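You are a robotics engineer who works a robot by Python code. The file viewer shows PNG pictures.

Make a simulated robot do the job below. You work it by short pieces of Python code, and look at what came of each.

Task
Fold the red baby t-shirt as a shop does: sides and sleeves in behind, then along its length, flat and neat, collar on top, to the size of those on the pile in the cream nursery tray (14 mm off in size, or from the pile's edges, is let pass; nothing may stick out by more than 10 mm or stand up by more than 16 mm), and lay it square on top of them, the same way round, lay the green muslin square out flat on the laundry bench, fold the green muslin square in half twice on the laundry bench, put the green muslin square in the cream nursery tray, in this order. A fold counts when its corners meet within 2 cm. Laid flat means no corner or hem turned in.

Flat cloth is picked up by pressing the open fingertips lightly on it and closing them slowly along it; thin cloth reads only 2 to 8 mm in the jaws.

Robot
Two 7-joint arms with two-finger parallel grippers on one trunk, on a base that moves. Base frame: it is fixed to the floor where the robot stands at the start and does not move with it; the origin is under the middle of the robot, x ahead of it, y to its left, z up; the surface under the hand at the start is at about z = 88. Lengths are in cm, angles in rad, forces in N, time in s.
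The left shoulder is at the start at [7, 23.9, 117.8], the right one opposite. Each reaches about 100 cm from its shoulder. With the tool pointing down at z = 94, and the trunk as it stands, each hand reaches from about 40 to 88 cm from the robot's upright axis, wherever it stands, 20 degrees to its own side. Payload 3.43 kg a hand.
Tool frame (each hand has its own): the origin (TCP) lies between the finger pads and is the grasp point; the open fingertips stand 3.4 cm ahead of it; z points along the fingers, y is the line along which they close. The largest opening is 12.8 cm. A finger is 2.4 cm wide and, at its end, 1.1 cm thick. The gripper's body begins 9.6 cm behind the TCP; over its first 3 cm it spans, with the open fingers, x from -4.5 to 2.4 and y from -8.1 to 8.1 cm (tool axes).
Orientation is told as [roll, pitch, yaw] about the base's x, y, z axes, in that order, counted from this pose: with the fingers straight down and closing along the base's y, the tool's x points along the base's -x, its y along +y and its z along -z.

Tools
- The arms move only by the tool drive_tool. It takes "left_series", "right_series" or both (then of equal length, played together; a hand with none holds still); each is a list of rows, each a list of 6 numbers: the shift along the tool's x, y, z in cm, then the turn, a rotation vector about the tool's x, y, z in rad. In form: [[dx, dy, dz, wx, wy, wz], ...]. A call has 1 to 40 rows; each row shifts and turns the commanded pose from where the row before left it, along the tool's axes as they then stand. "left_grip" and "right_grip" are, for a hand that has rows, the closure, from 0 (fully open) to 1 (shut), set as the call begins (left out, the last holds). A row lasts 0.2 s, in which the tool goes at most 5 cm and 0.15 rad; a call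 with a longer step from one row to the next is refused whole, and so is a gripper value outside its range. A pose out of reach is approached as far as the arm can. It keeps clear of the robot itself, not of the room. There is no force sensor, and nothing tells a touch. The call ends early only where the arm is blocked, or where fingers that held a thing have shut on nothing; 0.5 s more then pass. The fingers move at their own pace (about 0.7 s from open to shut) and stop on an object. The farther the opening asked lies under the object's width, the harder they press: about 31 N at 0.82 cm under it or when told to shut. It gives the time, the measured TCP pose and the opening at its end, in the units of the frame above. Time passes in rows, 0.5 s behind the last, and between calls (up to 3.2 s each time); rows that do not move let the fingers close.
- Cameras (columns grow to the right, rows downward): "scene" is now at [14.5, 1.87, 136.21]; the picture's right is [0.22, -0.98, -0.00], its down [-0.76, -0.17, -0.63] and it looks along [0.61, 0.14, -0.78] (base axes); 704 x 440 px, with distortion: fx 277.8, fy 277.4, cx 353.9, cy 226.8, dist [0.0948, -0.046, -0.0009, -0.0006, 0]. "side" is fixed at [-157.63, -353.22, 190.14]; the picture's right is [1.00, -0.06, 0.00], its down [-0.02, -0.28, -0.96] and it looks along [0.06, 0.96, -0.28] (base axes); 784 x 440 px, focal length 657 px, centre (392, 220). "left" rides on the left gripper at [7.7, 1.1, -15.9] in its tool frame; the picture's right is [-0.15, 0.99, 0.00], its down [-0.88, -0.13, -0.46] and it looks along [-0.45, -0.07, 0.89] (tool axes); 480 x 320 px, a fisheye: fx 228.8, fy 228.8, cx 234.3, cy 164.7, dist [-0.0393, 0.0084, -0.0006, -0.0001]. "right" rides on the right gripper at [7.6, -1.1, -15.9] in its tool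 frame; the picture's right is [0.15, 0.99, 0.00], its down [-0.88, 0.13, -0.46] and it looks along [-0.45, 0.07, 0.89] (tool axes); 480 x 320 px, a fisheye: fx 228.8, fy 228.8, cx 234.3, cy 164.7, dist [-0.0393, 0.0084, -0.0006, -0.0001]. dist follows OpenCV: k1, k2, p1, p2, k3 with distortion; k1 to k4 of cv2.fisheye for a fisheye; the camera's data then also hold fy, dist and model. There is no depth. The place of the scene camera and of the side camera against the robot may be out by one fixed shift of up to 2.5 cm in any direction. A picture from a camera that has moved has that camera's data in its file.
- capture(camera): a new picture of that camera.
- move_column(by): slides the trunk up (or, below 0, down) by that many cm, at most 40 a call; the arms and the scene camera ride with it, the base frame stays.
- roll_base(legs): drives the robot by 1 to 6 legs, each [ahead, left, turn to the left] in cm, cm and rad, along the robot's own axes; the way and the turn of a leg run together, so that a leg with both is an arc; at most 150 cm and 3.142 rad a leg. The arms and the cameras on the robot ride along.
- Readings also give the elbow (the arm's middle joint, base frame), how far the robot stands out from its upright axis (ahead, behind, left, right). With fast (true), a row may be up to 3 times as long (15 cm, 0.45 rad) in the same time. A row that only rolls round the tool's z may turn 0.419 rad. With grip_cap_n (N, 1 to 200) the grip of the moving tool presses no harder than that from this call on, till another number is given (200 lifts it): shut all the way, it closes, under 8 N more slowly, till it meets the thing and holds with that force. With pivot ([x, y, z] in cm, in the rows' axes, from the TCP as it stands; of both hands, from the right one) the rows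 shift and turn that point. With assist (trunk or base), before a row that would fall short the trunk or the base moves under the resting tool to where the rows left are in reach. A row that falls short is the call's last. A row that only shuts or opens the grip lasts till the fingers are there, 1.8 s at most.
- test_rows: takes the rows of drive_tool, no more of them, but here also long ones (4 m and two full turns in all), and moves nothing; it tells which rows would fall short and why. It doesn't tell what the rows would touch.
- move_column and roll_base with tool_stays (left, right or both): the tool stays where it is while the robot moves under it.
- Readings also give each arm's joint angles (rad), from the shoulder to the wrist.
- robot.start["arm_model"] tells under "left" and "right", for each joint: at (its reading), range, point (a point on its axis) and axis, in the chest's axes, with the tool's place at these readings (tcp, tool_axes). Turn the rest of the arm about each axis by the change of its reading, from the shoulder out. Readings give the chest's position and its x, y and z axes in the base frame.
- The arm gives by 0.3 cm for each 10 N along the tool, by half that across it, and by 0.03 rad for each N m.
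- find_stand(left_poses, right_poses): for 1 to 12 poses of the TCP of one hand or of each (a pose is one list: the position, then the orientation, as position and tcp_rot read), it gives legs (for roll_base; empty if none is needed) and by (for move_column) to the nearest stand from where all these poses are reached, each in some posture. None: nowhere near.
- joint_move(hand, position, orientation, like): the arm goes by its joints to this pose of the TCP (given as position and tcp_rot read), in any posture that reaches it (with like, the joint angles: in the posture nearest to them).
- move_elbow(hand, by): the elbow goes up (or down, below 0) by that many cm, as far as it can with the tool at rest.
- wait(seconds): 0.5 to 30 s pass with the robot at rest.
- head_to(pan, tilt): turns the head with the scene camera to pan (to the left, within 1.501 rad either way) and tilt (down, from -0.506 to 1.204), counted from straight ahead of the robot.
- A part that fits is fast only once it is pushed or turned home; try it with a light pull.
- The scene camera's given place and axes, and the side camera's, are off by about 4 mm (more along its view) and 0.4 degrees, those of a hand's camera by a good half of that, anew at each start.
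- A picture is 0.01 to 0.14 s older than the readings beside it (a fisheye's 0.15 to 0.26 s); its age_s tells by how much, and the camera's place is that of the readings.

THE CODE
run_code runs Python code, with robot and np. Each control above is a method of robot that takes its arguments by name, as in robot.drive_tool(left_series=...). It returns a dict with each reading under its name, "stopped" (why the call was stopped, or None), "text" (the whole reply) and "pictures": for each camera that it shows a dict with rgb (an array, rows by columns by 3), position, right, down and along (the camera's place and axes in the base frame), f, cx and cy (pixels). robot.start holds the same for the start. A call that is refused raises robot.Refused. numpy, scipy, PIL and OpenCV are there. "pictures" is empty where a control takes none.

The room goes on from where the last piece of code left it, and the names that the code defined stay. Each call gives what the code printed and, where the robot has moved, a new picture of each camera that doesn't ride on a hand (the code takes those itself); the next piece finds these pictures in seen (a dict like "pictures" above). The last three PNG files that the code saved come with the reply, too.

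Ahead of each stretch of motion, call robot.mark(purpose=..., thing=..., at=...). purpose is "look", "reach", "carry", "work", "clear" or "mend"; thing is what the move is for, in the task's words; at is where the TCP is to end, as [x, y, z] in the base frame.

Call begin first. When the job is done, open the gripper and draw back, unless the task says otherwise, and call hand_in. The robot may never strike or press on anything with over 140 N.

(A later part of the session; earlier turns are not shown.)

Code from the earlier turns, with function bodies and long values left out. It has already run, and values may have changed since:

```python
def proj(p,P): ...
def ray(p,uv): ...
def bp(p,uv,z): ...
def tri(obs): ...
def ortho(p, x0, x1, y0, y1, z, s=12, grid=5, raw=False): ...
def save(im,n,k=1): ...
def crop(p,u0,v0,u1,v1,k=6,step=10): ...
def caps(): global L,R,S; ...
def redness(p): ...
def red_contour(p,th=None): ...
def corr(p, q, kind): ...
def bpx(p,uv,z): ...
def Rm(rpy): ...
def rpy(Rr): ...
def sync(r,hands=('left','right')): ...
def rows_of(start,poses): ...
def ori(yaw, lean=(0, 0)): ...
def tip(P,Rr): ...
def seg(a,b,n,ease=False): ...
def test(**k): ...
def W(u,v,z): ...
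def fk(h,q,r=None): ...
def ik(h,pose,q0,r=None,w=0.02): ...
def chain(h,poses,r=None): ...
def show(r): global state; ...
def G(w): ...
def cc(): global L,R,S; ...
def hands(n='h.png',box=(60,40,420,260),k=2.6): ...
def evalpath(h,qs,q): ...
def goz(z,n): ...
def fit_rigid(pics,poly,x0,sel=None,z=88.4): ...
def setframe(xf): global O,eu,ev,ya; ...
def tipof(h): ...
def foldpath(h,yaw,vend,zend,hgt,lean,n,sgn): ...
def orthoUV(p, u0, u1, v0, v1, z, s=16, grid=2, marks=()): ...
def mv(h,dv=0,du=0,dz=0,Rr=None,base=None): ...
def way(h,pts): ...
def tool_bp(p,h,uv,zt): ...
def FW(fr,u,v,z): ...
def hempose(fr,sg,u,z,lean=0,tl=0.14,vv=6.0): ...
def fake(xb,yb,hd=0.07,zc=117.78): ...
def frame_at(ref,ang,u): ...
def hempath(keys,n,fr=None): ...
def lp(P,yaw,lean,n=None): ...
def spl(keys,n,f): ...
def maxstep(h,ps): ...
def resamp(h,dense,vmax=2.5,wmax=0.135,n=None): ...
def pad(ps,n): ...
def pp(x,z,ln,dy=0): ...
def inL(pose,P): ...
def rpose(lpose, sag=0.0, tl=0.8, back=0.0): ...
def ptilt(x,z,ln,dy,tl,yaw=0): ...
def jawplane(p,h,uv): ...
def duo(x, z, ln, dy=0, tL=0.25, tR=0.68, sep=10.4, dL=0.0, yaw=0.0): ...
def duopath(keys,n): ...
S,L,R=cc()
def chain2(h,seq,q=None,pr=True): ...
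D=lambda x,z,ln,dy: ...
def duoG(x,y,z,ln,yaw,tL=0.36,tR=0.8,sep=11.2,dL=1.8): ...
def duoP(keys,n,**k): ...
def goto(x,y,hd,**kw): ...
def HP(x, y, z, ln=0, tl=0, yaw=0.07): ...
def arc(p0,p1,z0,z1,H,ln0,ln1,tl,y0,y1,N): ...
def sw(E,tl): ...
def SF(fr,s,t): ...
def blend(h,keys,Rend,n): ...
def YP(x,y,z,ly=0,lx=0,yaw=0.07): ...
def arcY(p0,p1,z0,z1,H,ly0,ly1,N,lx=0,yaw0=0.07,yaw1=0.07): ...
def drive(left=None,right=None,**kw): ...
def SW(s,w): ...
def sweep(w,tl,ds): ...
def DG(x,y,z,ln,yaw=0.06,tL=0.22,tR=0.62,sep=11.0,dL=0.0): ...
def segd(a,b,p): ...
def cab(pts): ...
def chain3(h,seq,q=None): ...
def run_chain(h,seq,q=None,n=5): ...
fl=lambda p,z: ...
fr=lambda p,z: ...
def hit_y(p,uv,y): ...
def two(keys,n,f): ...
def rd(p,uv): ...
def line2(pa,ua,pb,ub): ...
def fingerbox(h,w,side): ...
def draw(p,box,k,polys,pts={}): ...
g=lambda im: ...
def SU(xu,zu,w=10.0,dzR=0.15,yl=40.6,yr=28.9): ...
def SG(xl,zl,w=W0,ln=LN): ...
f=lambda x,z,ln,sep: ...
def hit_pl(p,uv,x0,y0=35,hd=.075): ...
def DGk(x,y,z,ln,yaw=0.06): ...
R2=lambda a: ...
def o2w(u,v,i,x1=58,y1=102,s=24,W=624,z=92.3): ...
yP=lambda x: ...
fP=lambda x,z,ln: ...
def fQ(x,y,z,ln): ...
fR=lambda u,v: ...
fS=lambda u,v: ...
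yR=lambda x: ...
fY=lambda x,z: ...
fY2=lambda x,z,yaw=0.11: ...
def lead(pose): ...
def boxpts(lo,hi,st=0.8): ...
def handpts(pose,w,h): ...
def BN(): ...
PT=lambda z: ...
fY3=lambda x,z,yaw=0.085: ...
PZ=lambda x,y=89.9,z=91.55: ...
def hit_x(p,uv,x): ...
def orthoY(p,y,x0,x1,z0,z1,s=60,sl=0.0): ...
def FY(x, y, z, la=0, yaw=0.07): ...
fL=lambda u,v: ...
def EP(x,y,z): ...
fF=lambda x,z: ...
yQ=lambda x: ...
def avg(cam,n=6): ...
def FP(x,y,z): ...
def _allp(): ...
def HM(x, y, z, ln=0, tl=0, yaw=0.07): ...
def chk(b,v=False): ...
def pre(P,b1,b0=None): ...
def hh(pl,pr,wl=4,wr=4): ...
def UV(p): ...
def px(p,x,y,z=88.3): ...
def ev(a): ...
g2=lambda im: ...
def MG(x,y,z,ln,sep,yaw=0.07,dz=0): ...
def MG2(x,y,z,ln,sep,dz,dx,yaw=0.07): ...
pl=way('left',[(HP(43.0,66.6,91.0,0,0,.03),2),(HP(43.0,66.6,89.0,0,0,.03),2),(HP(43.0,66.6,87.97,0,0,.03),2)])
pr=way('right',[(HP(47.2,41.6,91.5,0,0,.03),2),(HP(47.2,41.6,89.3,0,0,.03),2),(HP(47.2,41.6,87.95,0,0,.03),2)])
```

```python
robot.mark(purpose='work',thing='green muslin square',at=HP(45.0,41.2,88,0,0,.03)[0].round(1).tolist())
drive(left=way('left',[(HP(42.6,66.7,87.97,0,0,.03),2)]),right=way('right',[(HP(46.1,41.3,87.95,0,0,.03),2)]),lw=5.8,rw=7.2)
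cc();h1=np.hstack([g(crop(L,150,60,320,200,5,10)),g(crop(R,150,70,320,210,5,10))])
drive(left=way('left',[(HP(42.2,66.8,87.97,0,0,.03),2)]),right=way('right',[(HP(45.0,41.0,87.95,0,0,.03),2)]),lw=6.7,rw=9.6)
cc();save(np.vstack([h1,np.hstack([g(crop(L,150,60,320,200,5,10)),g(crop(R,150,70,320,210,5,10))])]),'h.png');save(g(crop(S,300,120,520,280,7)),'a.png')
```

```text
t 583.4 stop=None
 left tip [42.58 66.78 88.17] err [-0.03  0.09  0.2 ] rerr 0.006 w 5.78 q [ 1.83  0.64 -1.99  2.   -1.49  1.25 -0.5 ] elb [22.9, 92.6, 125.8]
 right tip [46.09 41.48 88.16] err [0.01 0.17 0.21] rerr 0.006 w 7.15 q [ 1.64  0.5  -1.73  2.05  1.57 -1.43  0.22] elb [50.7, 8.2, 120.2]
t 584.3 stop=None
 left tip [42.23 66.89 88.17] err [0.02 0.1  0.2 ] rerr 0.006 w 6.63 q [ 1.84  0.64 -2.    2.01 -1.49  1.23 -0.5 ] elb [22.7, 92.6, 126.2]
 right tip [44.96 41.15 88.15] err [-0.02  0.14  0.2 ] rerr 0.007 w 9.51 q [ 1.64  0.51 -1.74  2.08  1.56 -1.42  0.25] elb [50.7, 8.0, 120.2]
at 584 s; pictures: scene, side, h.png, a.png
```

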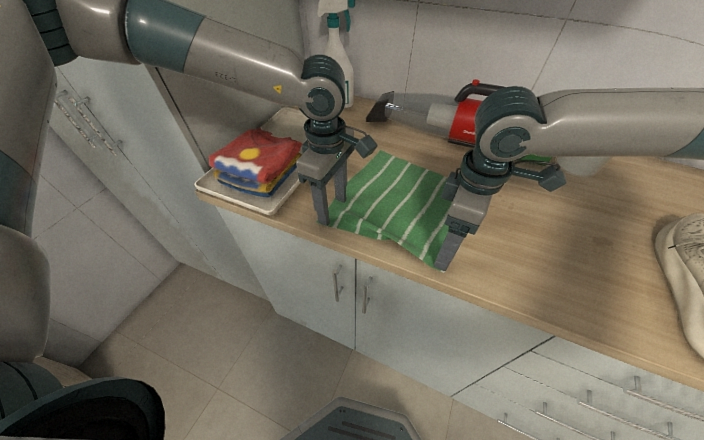

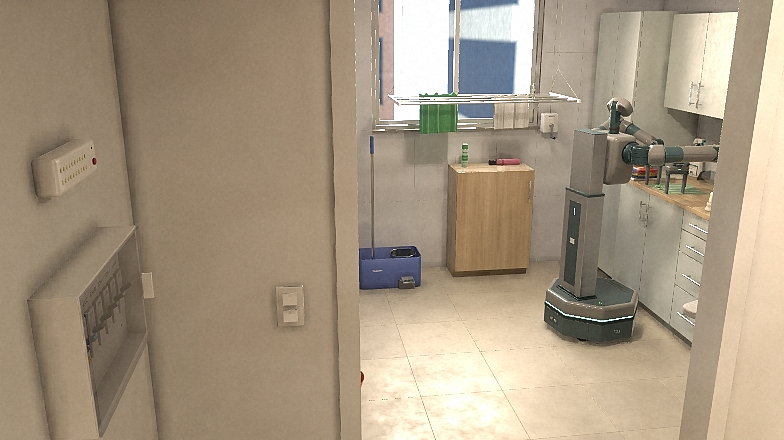

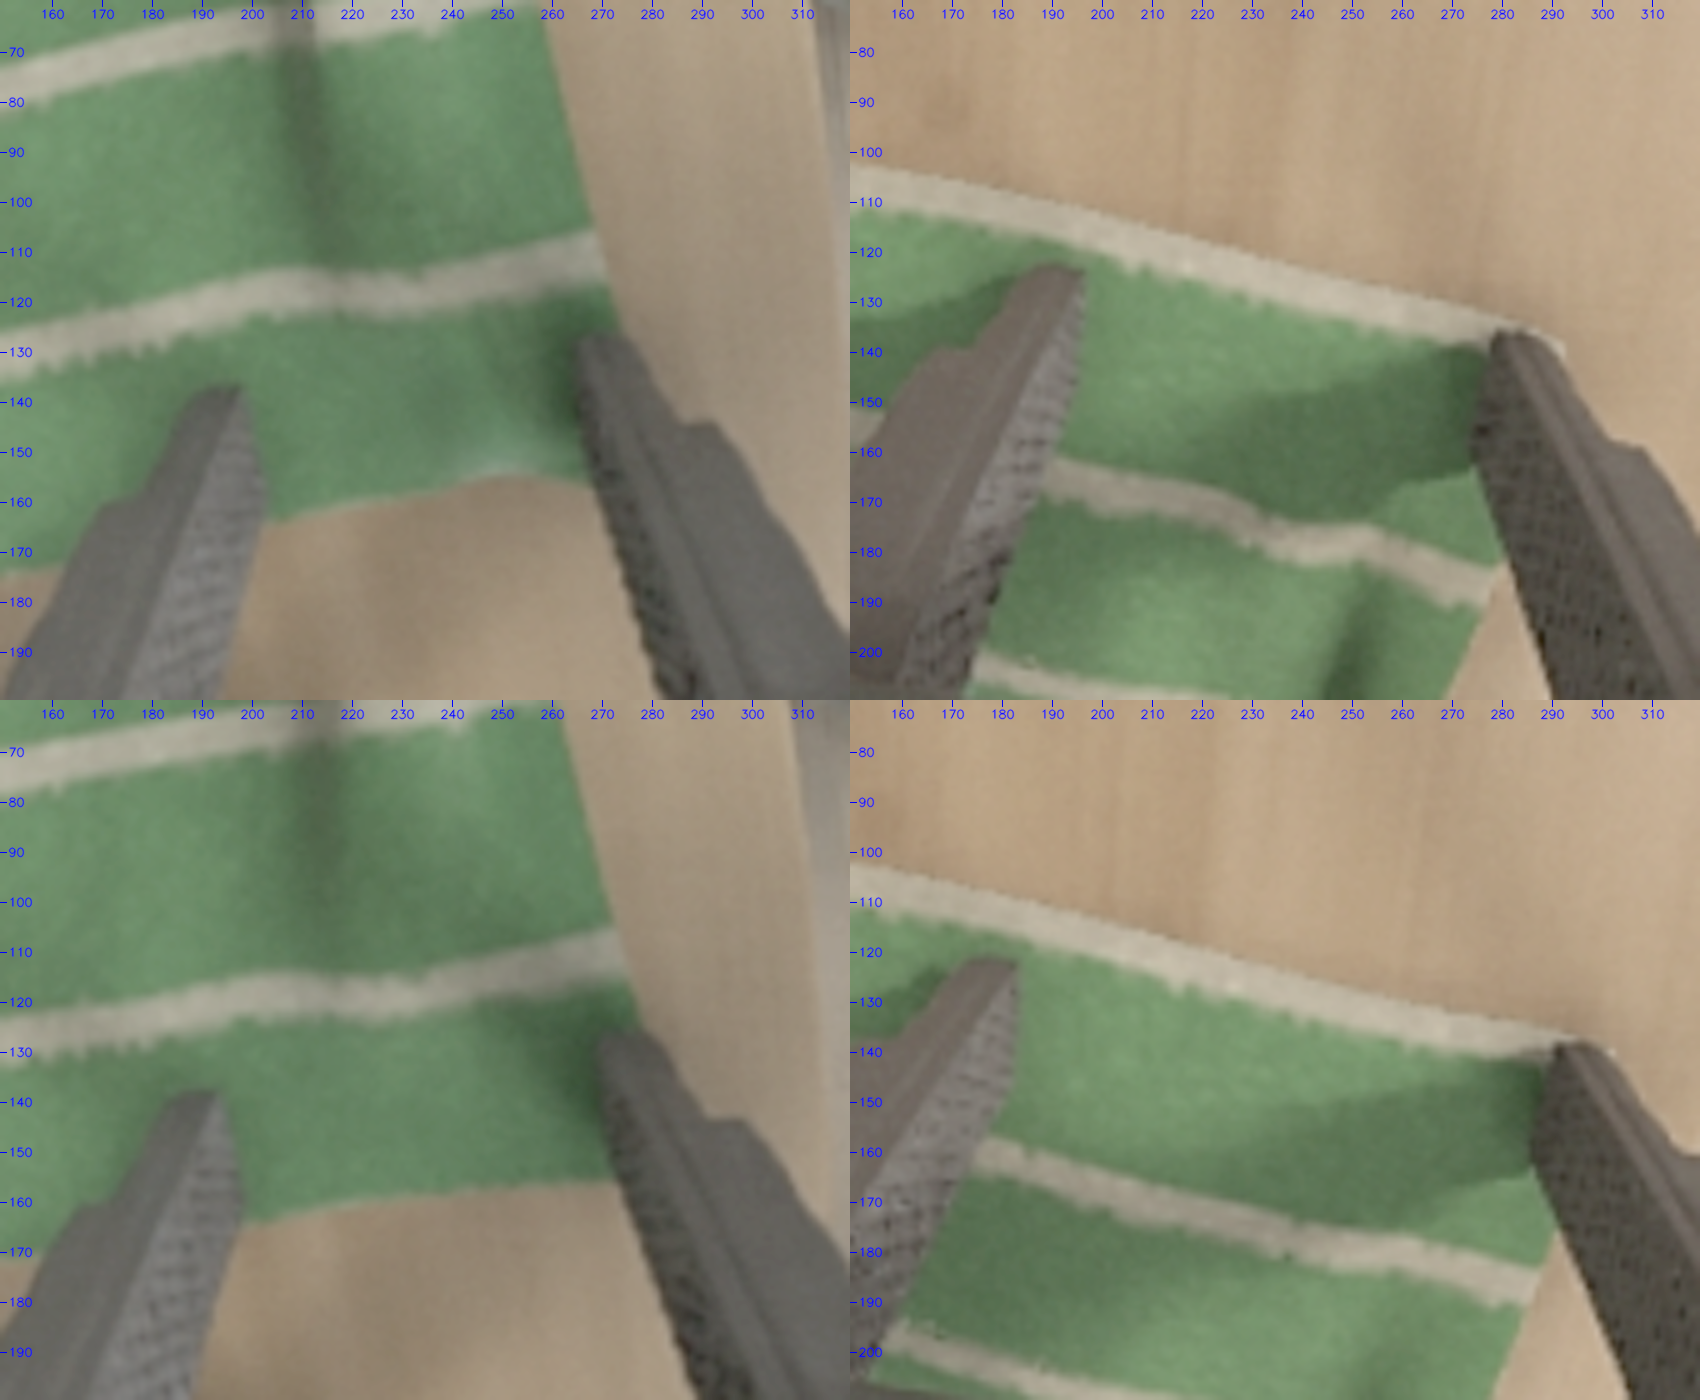

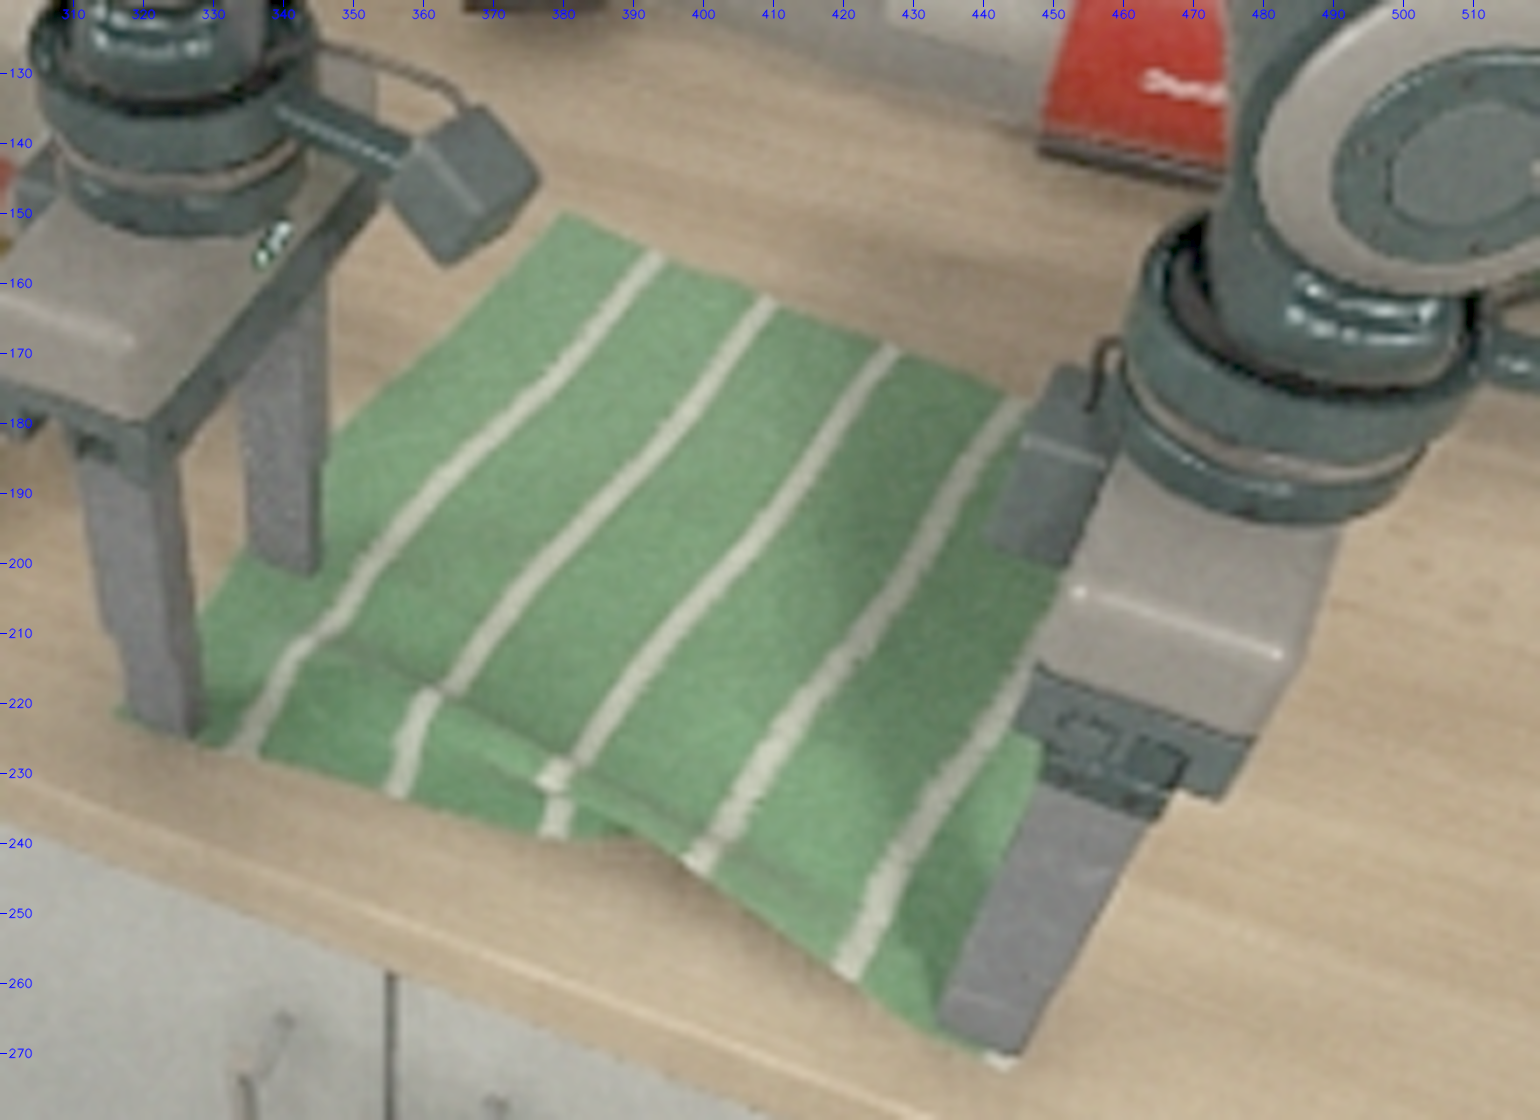

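```python
robot.mark(purpose='work',thing='green muslin square',at=HP(45.2,40.2,88,0,0,.03)[0].round(1).tolist())
drive(left=way('left',[(HP(42.3,67.3,87.97,0,0,.03),4)]),right=way('right',[(HP(45.3,40.0,87.95,0,0,.03),4)]))
cc();hands('h.png',(0,0,480,320),2);S['rgb']=avg('scene');save(g(crop(S,300,120,520,290,7)),'a.png');save(g(ortho(S,34,76,32,74,88.2,s=22,grid=2)),'o.png')
```

```text
t 585.8 stop=None
 left tip [42.22 67.25 88.17] err [-0.09 -0.03  0.2 ] rerr 0.006 w 6.66 q [ 1.83  0.65 -2.    2.01 -1.49  1.23 -0.51] elb [22.5, 92.9, 126.1]
 right tip [45.2  40.24 88.15] err [-0.08  0.22  0.2 ] rerr 0.007 w 9.54 q [ 1.64  0.53 -1.74  2.09  1.56 -1.42  0.24] elb [50.5, 7.0, 120.1]
at 586 s; pictures: scene, side, h.png, a.png, o.png
```

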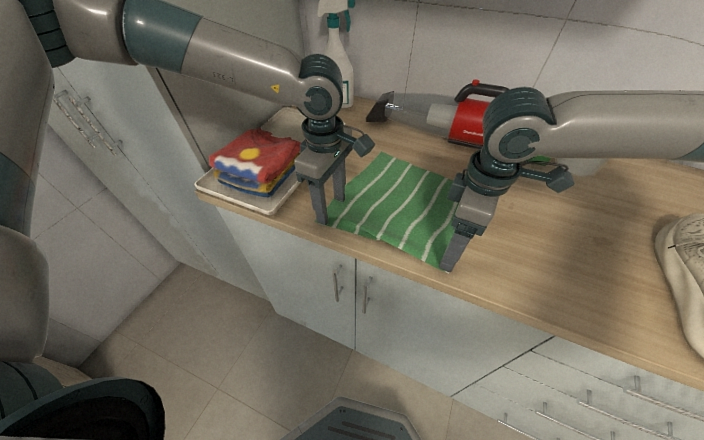

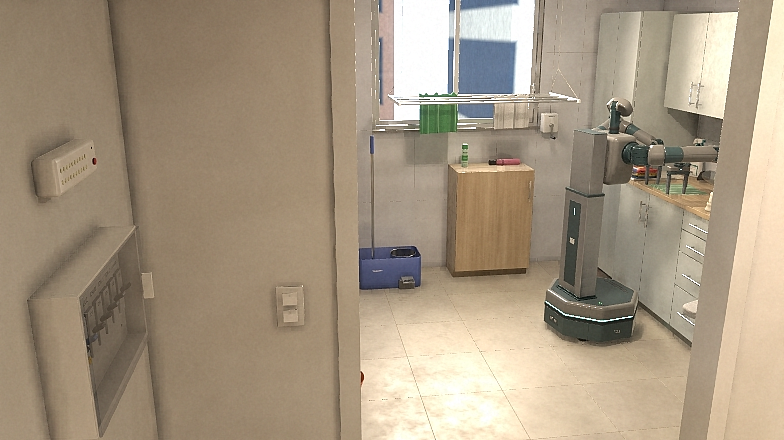

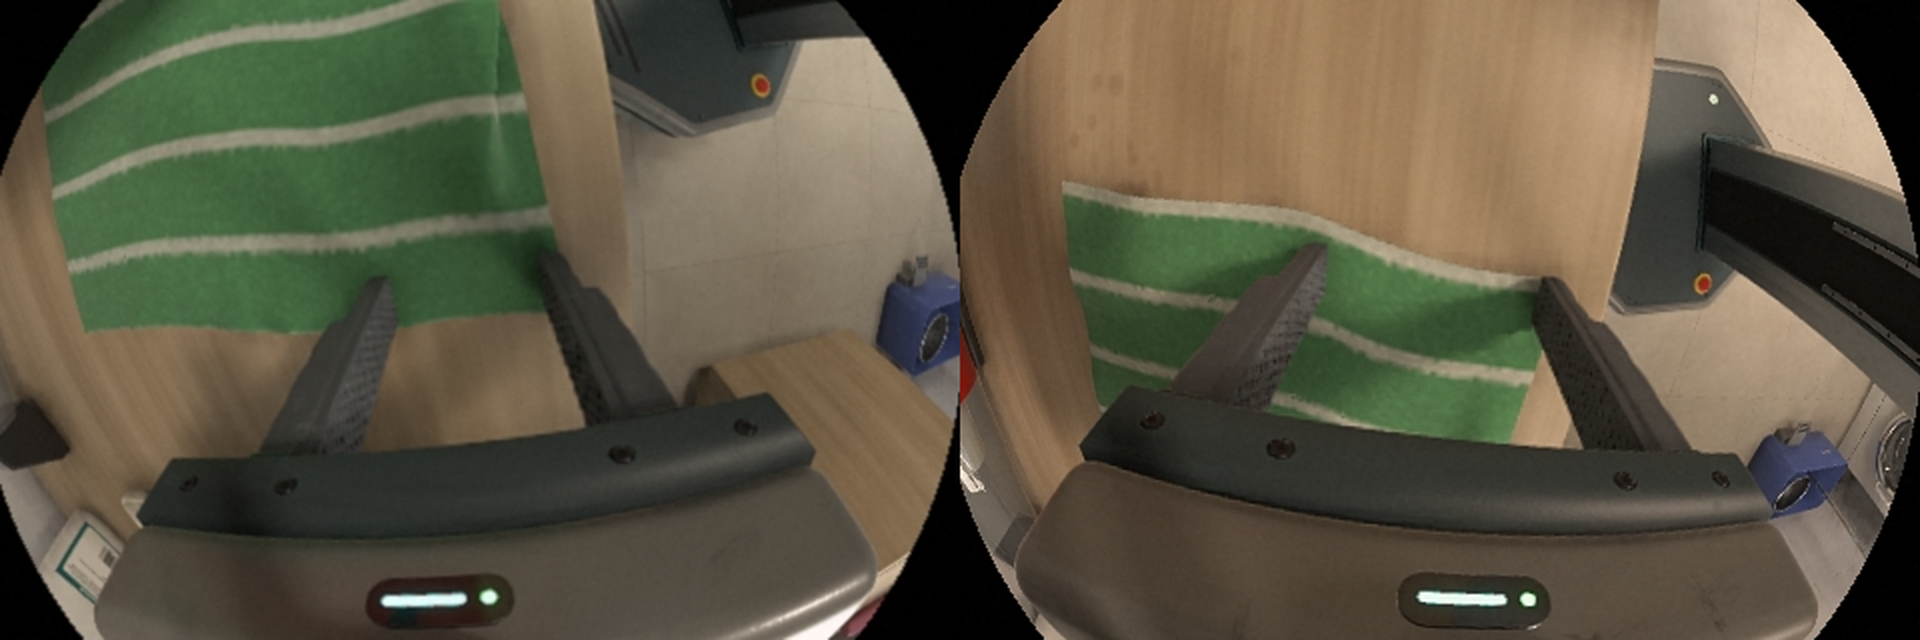

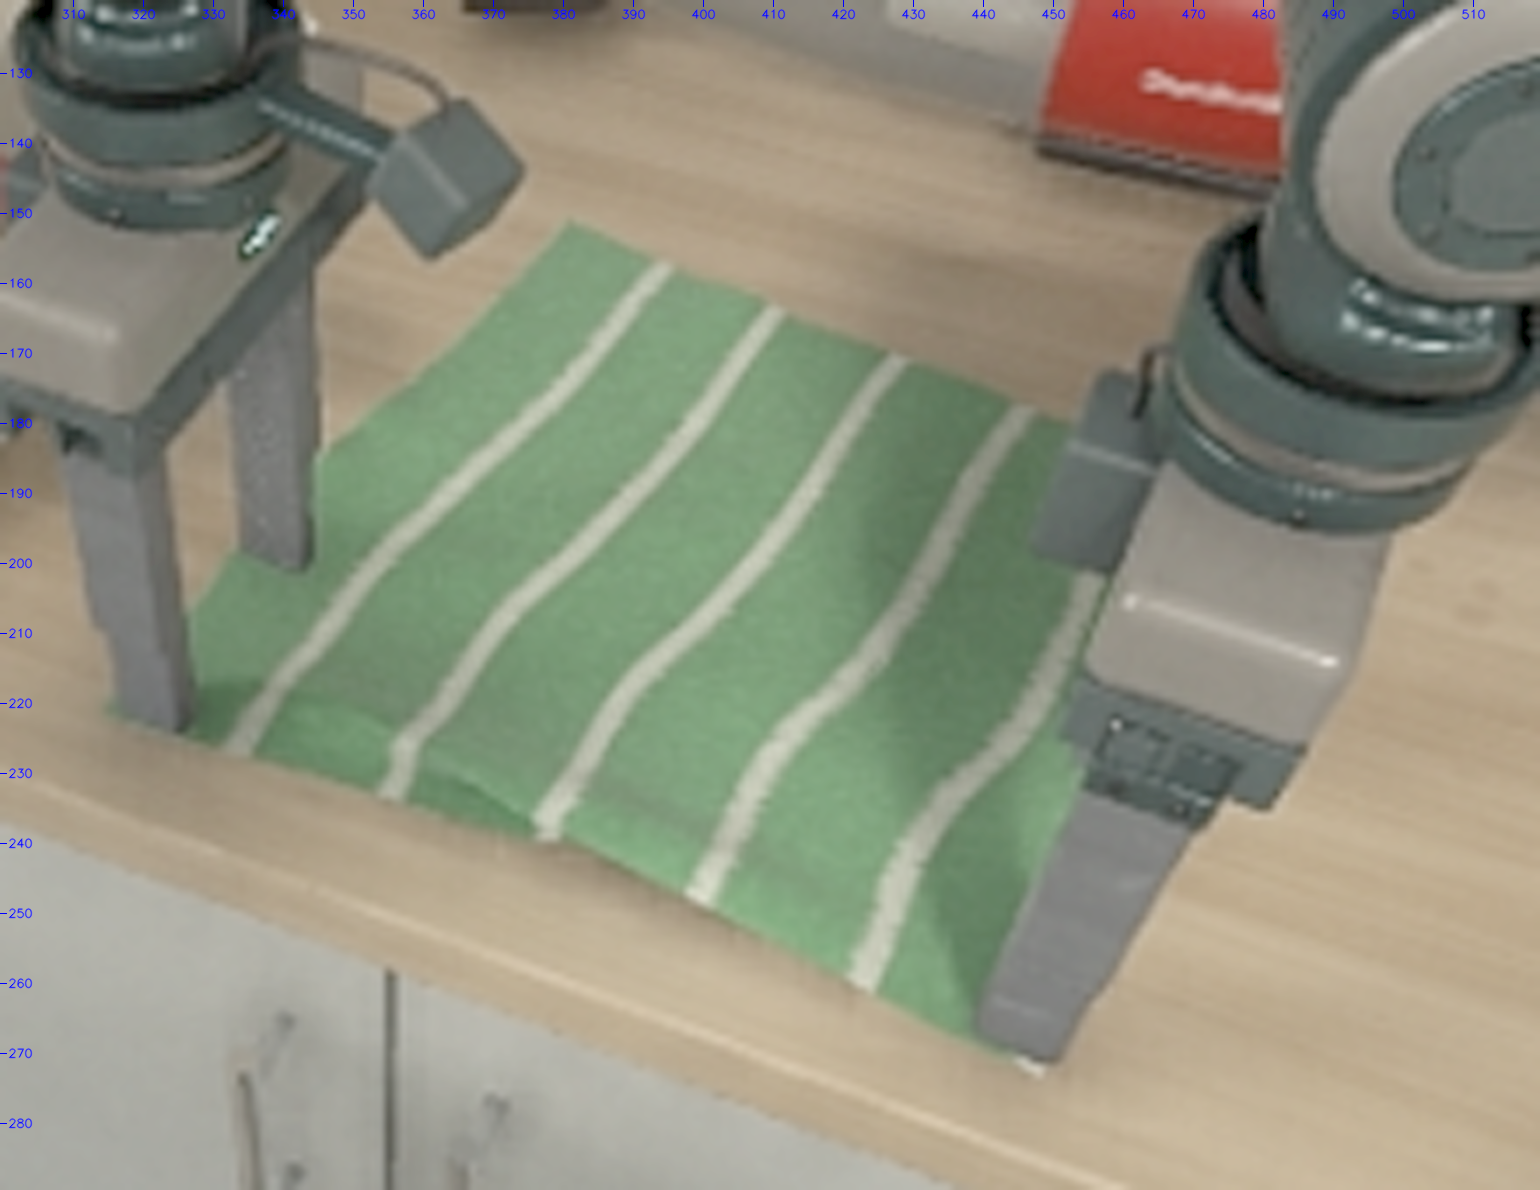

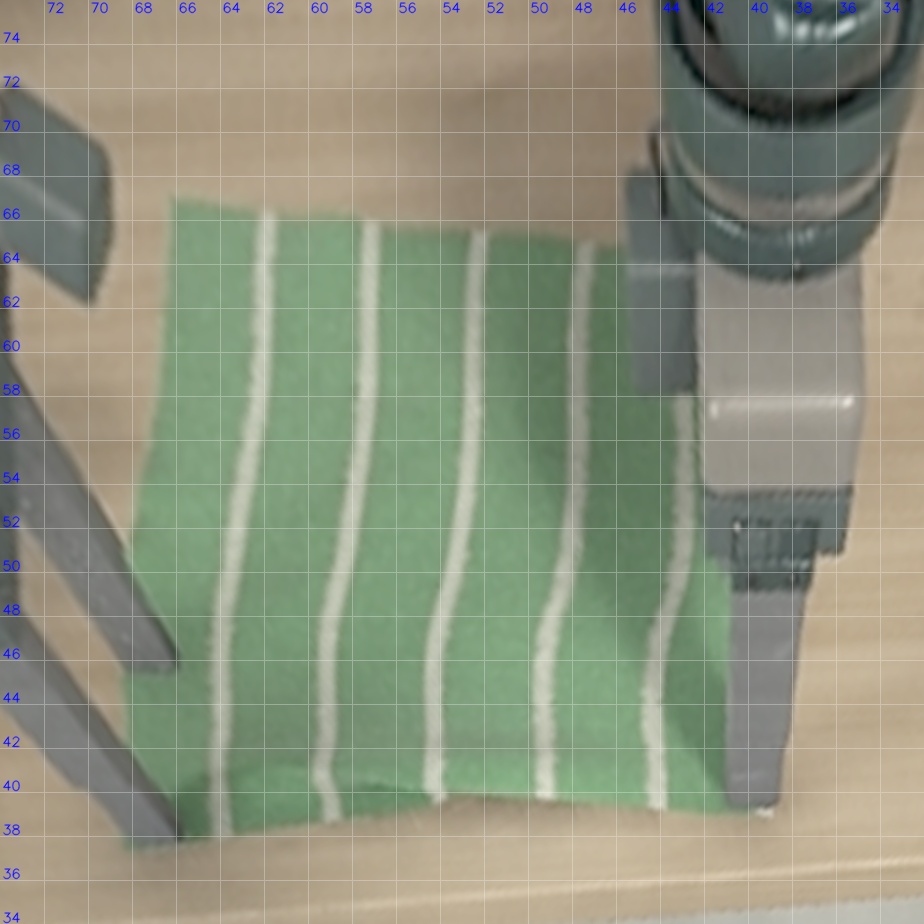

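```python
L['rgb']=avg('left');R['rgb']=avg('right')
save(np.hstack([g(ortho(L,34,72,44,74,88.15,s=26,grid=2)),g(ortho(R,34,72,32,62,88.15,s=26,grid=2))]),'b.png')
print(bp(R,(52,91),88.15),bp(L,(43,166),88.15),bp(S,(381.2,151.3),88.15),tri([(L,(43,166)),(S,(381.2,151.3))]))
```

```text
[[66.14 37.1  88.15]] [[67.37 66.67 88.15]] [[66.98 66.09 88.15]] (array([70.18, 67.39, 85.84]), [array([ 0.8, -0.9]), array([ 0. , -0.7])])
at 586 s; pictures: b.png
```

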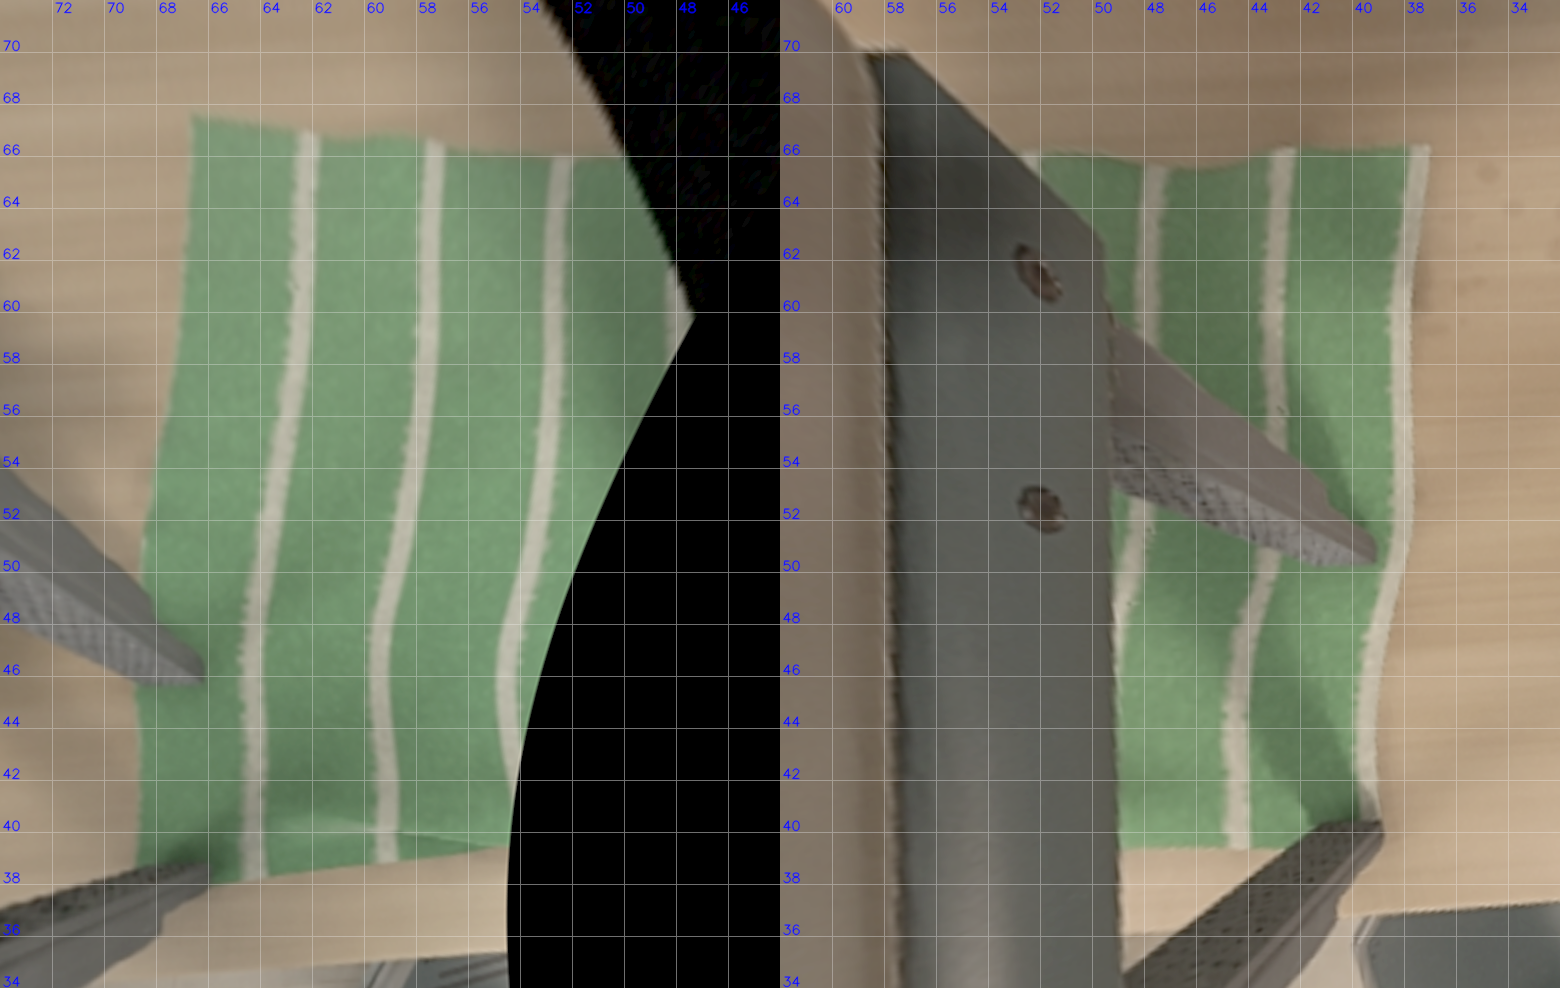

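```python
save(np.hstack([g2(crop(R,220,105,320,225,9,10)),g2(crop(L,210,0,310,120,9,10))]),'h.png');save(g2(crop(S,335,210,465,285,13,10)),'a.png')
```

```text
at 586 s; pictures: h.png, a.png
```

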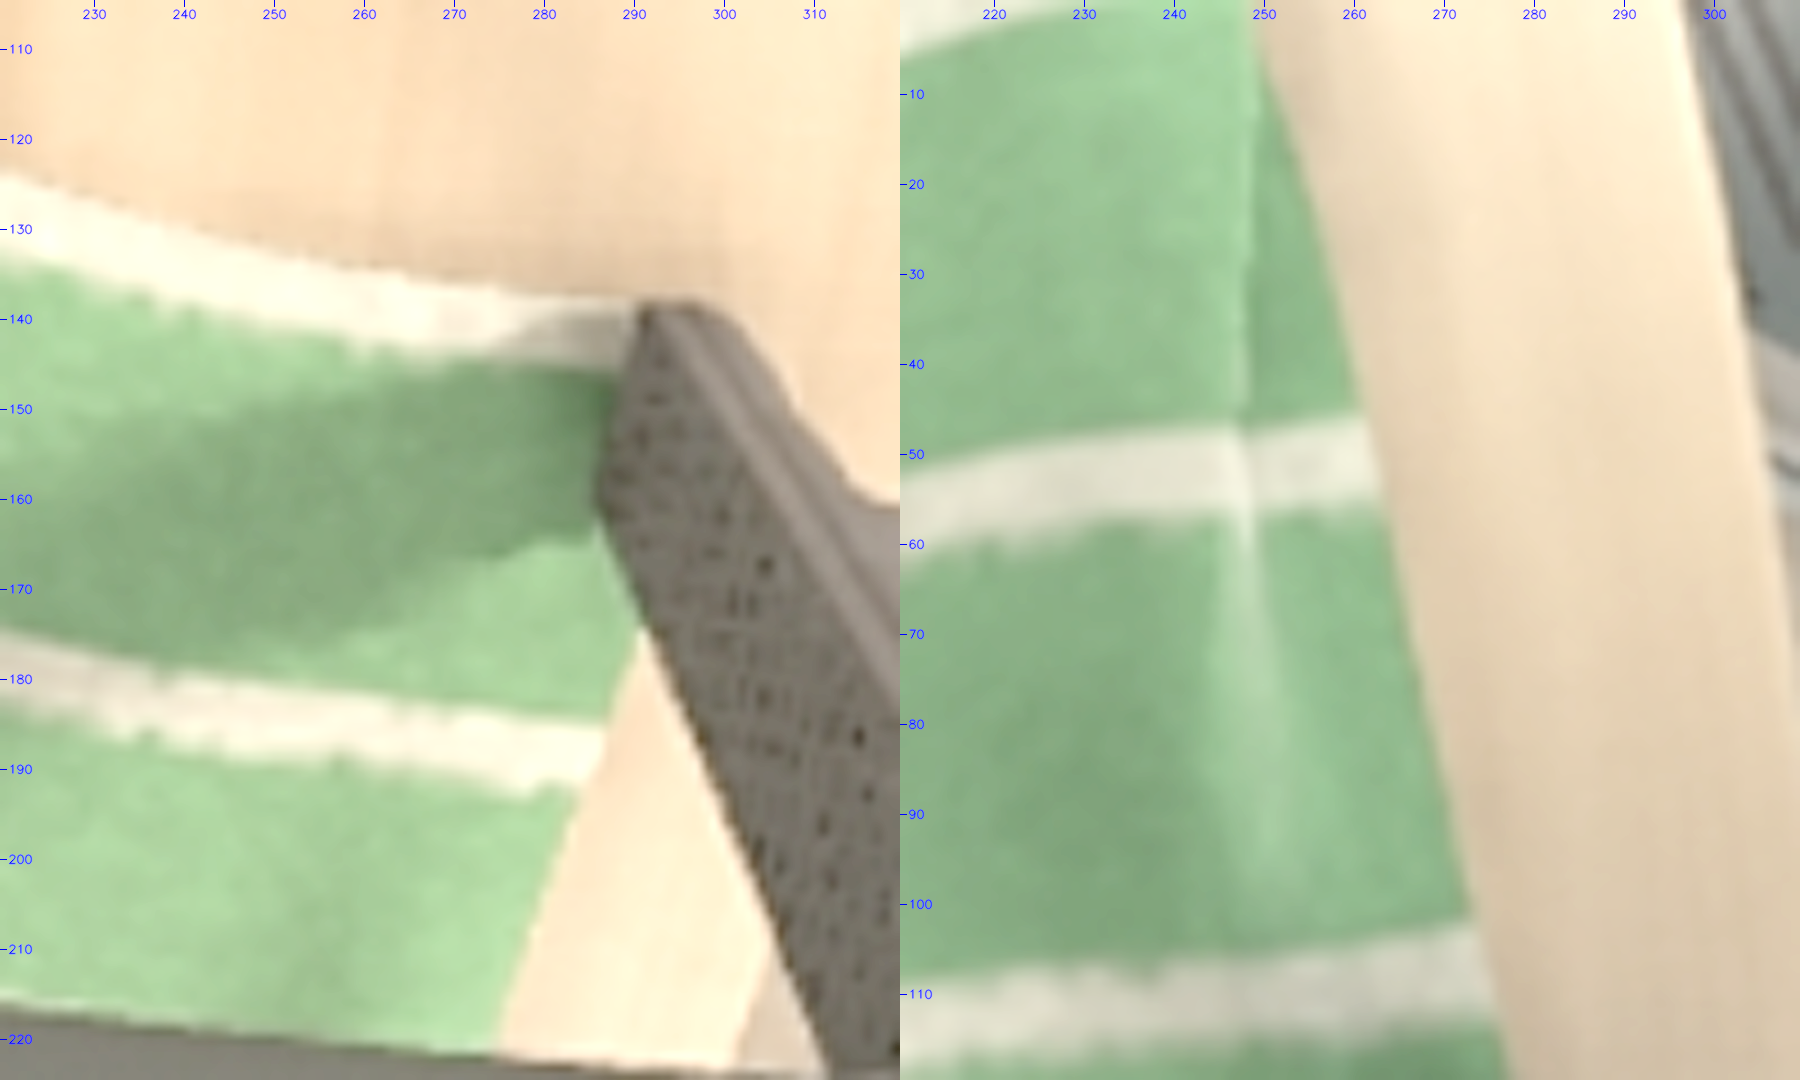

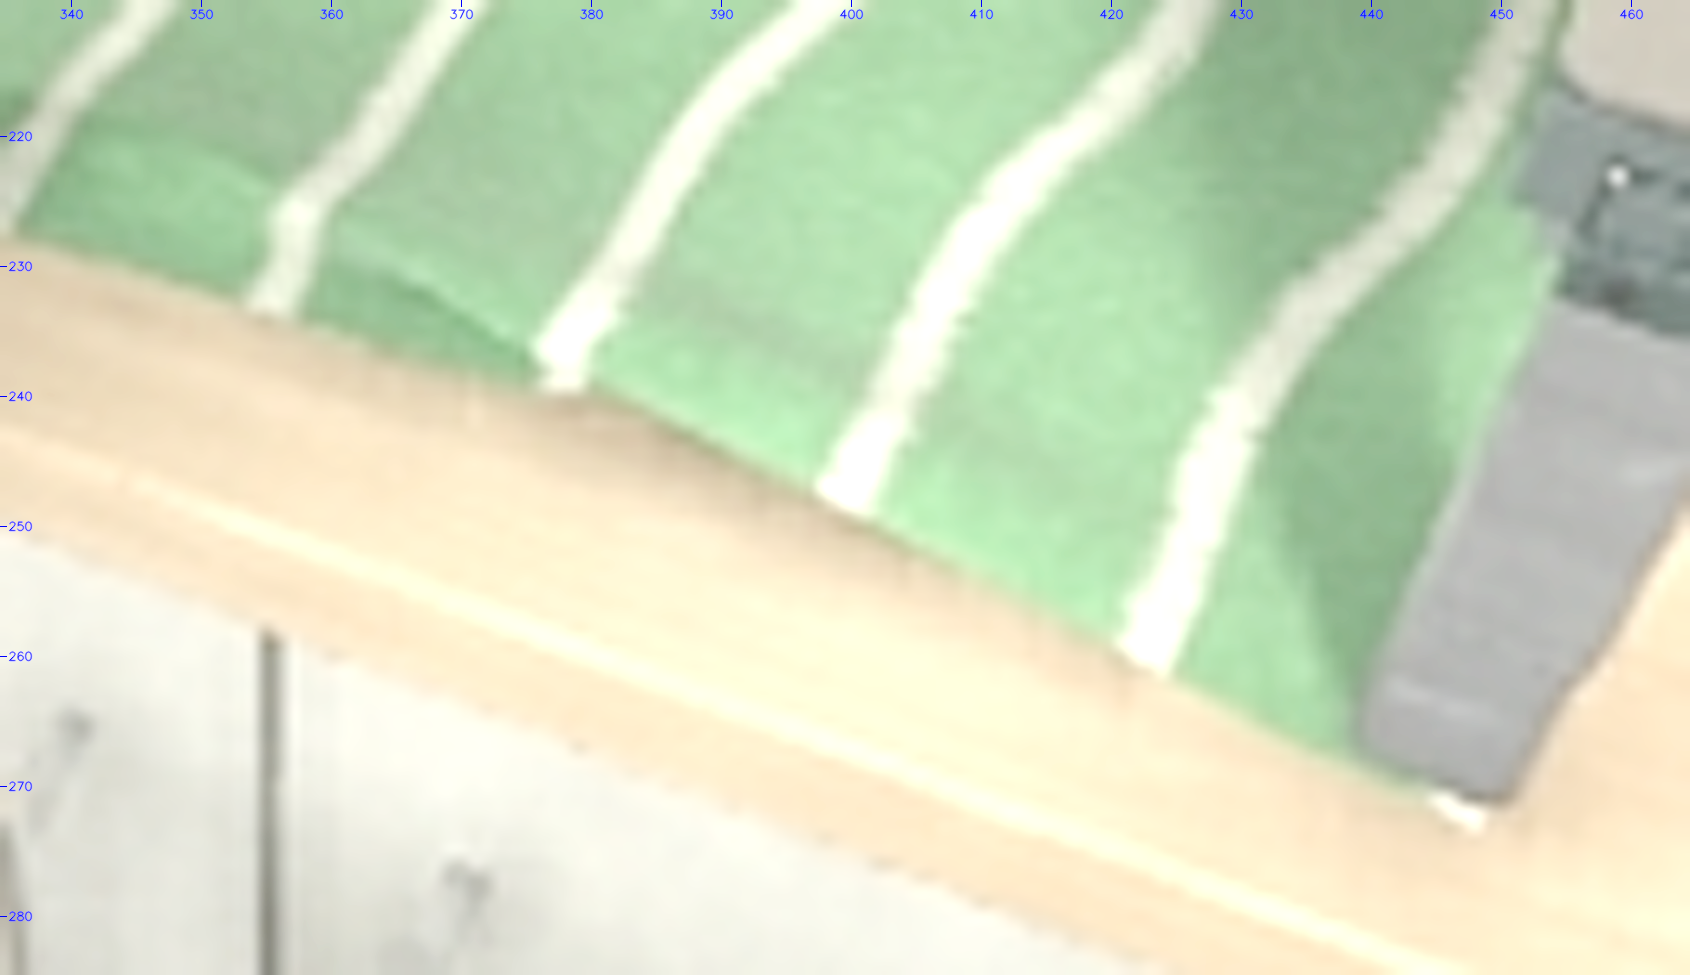

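```python
pl=way('left',[(HP(36.8,67.0,87.95,0,0,.03),7),(HP(36.8,67.0,89.2,0,0,.03),2),(HP(39,66.8,94,0,0,.03),2)])
pr=way('right',[(HP(37.8,39.7,87.88,0,0,.03),7),(HP(37.8,39.7,89.2,0,0,.03),2),(HP(40,39.7,94,0,0,.03),2)])
t=test(left=pl,right=pr)
robot.mark(purpose='mend',thing='green muslin square',at=pr[6][0].round(1).tolist())
drive(left=pl[:7],right=pr[:7])
cc();hands('h.png',(0,0,480,320),2);S['rgb']=avg('scene');save(g(crop(S,280,140,500,320,7)),'a.png')
```

```text
every row is in reach
t 587.7 stop=None
 left tip [36.78 67.1  88.13] err [-0.05  0.11  0.18] rerr 0.010 w 6.69 q [ 1.85  0.72 -2.01  2.19 -1.56  1.24 -0.39] elb [20.1, 94.8, 126.0]
 right tip [37.87 39.87 88.06] err [0.04 0.18 0.18] rerr 0.009 w 9.57 q [ 1.63  0.48 -1.73  2.29  1.52 -1.44  0.49] elb [50.8, 9.1, 119.9]
at 588 s; pictures: scene, side, h.png, a.png
```

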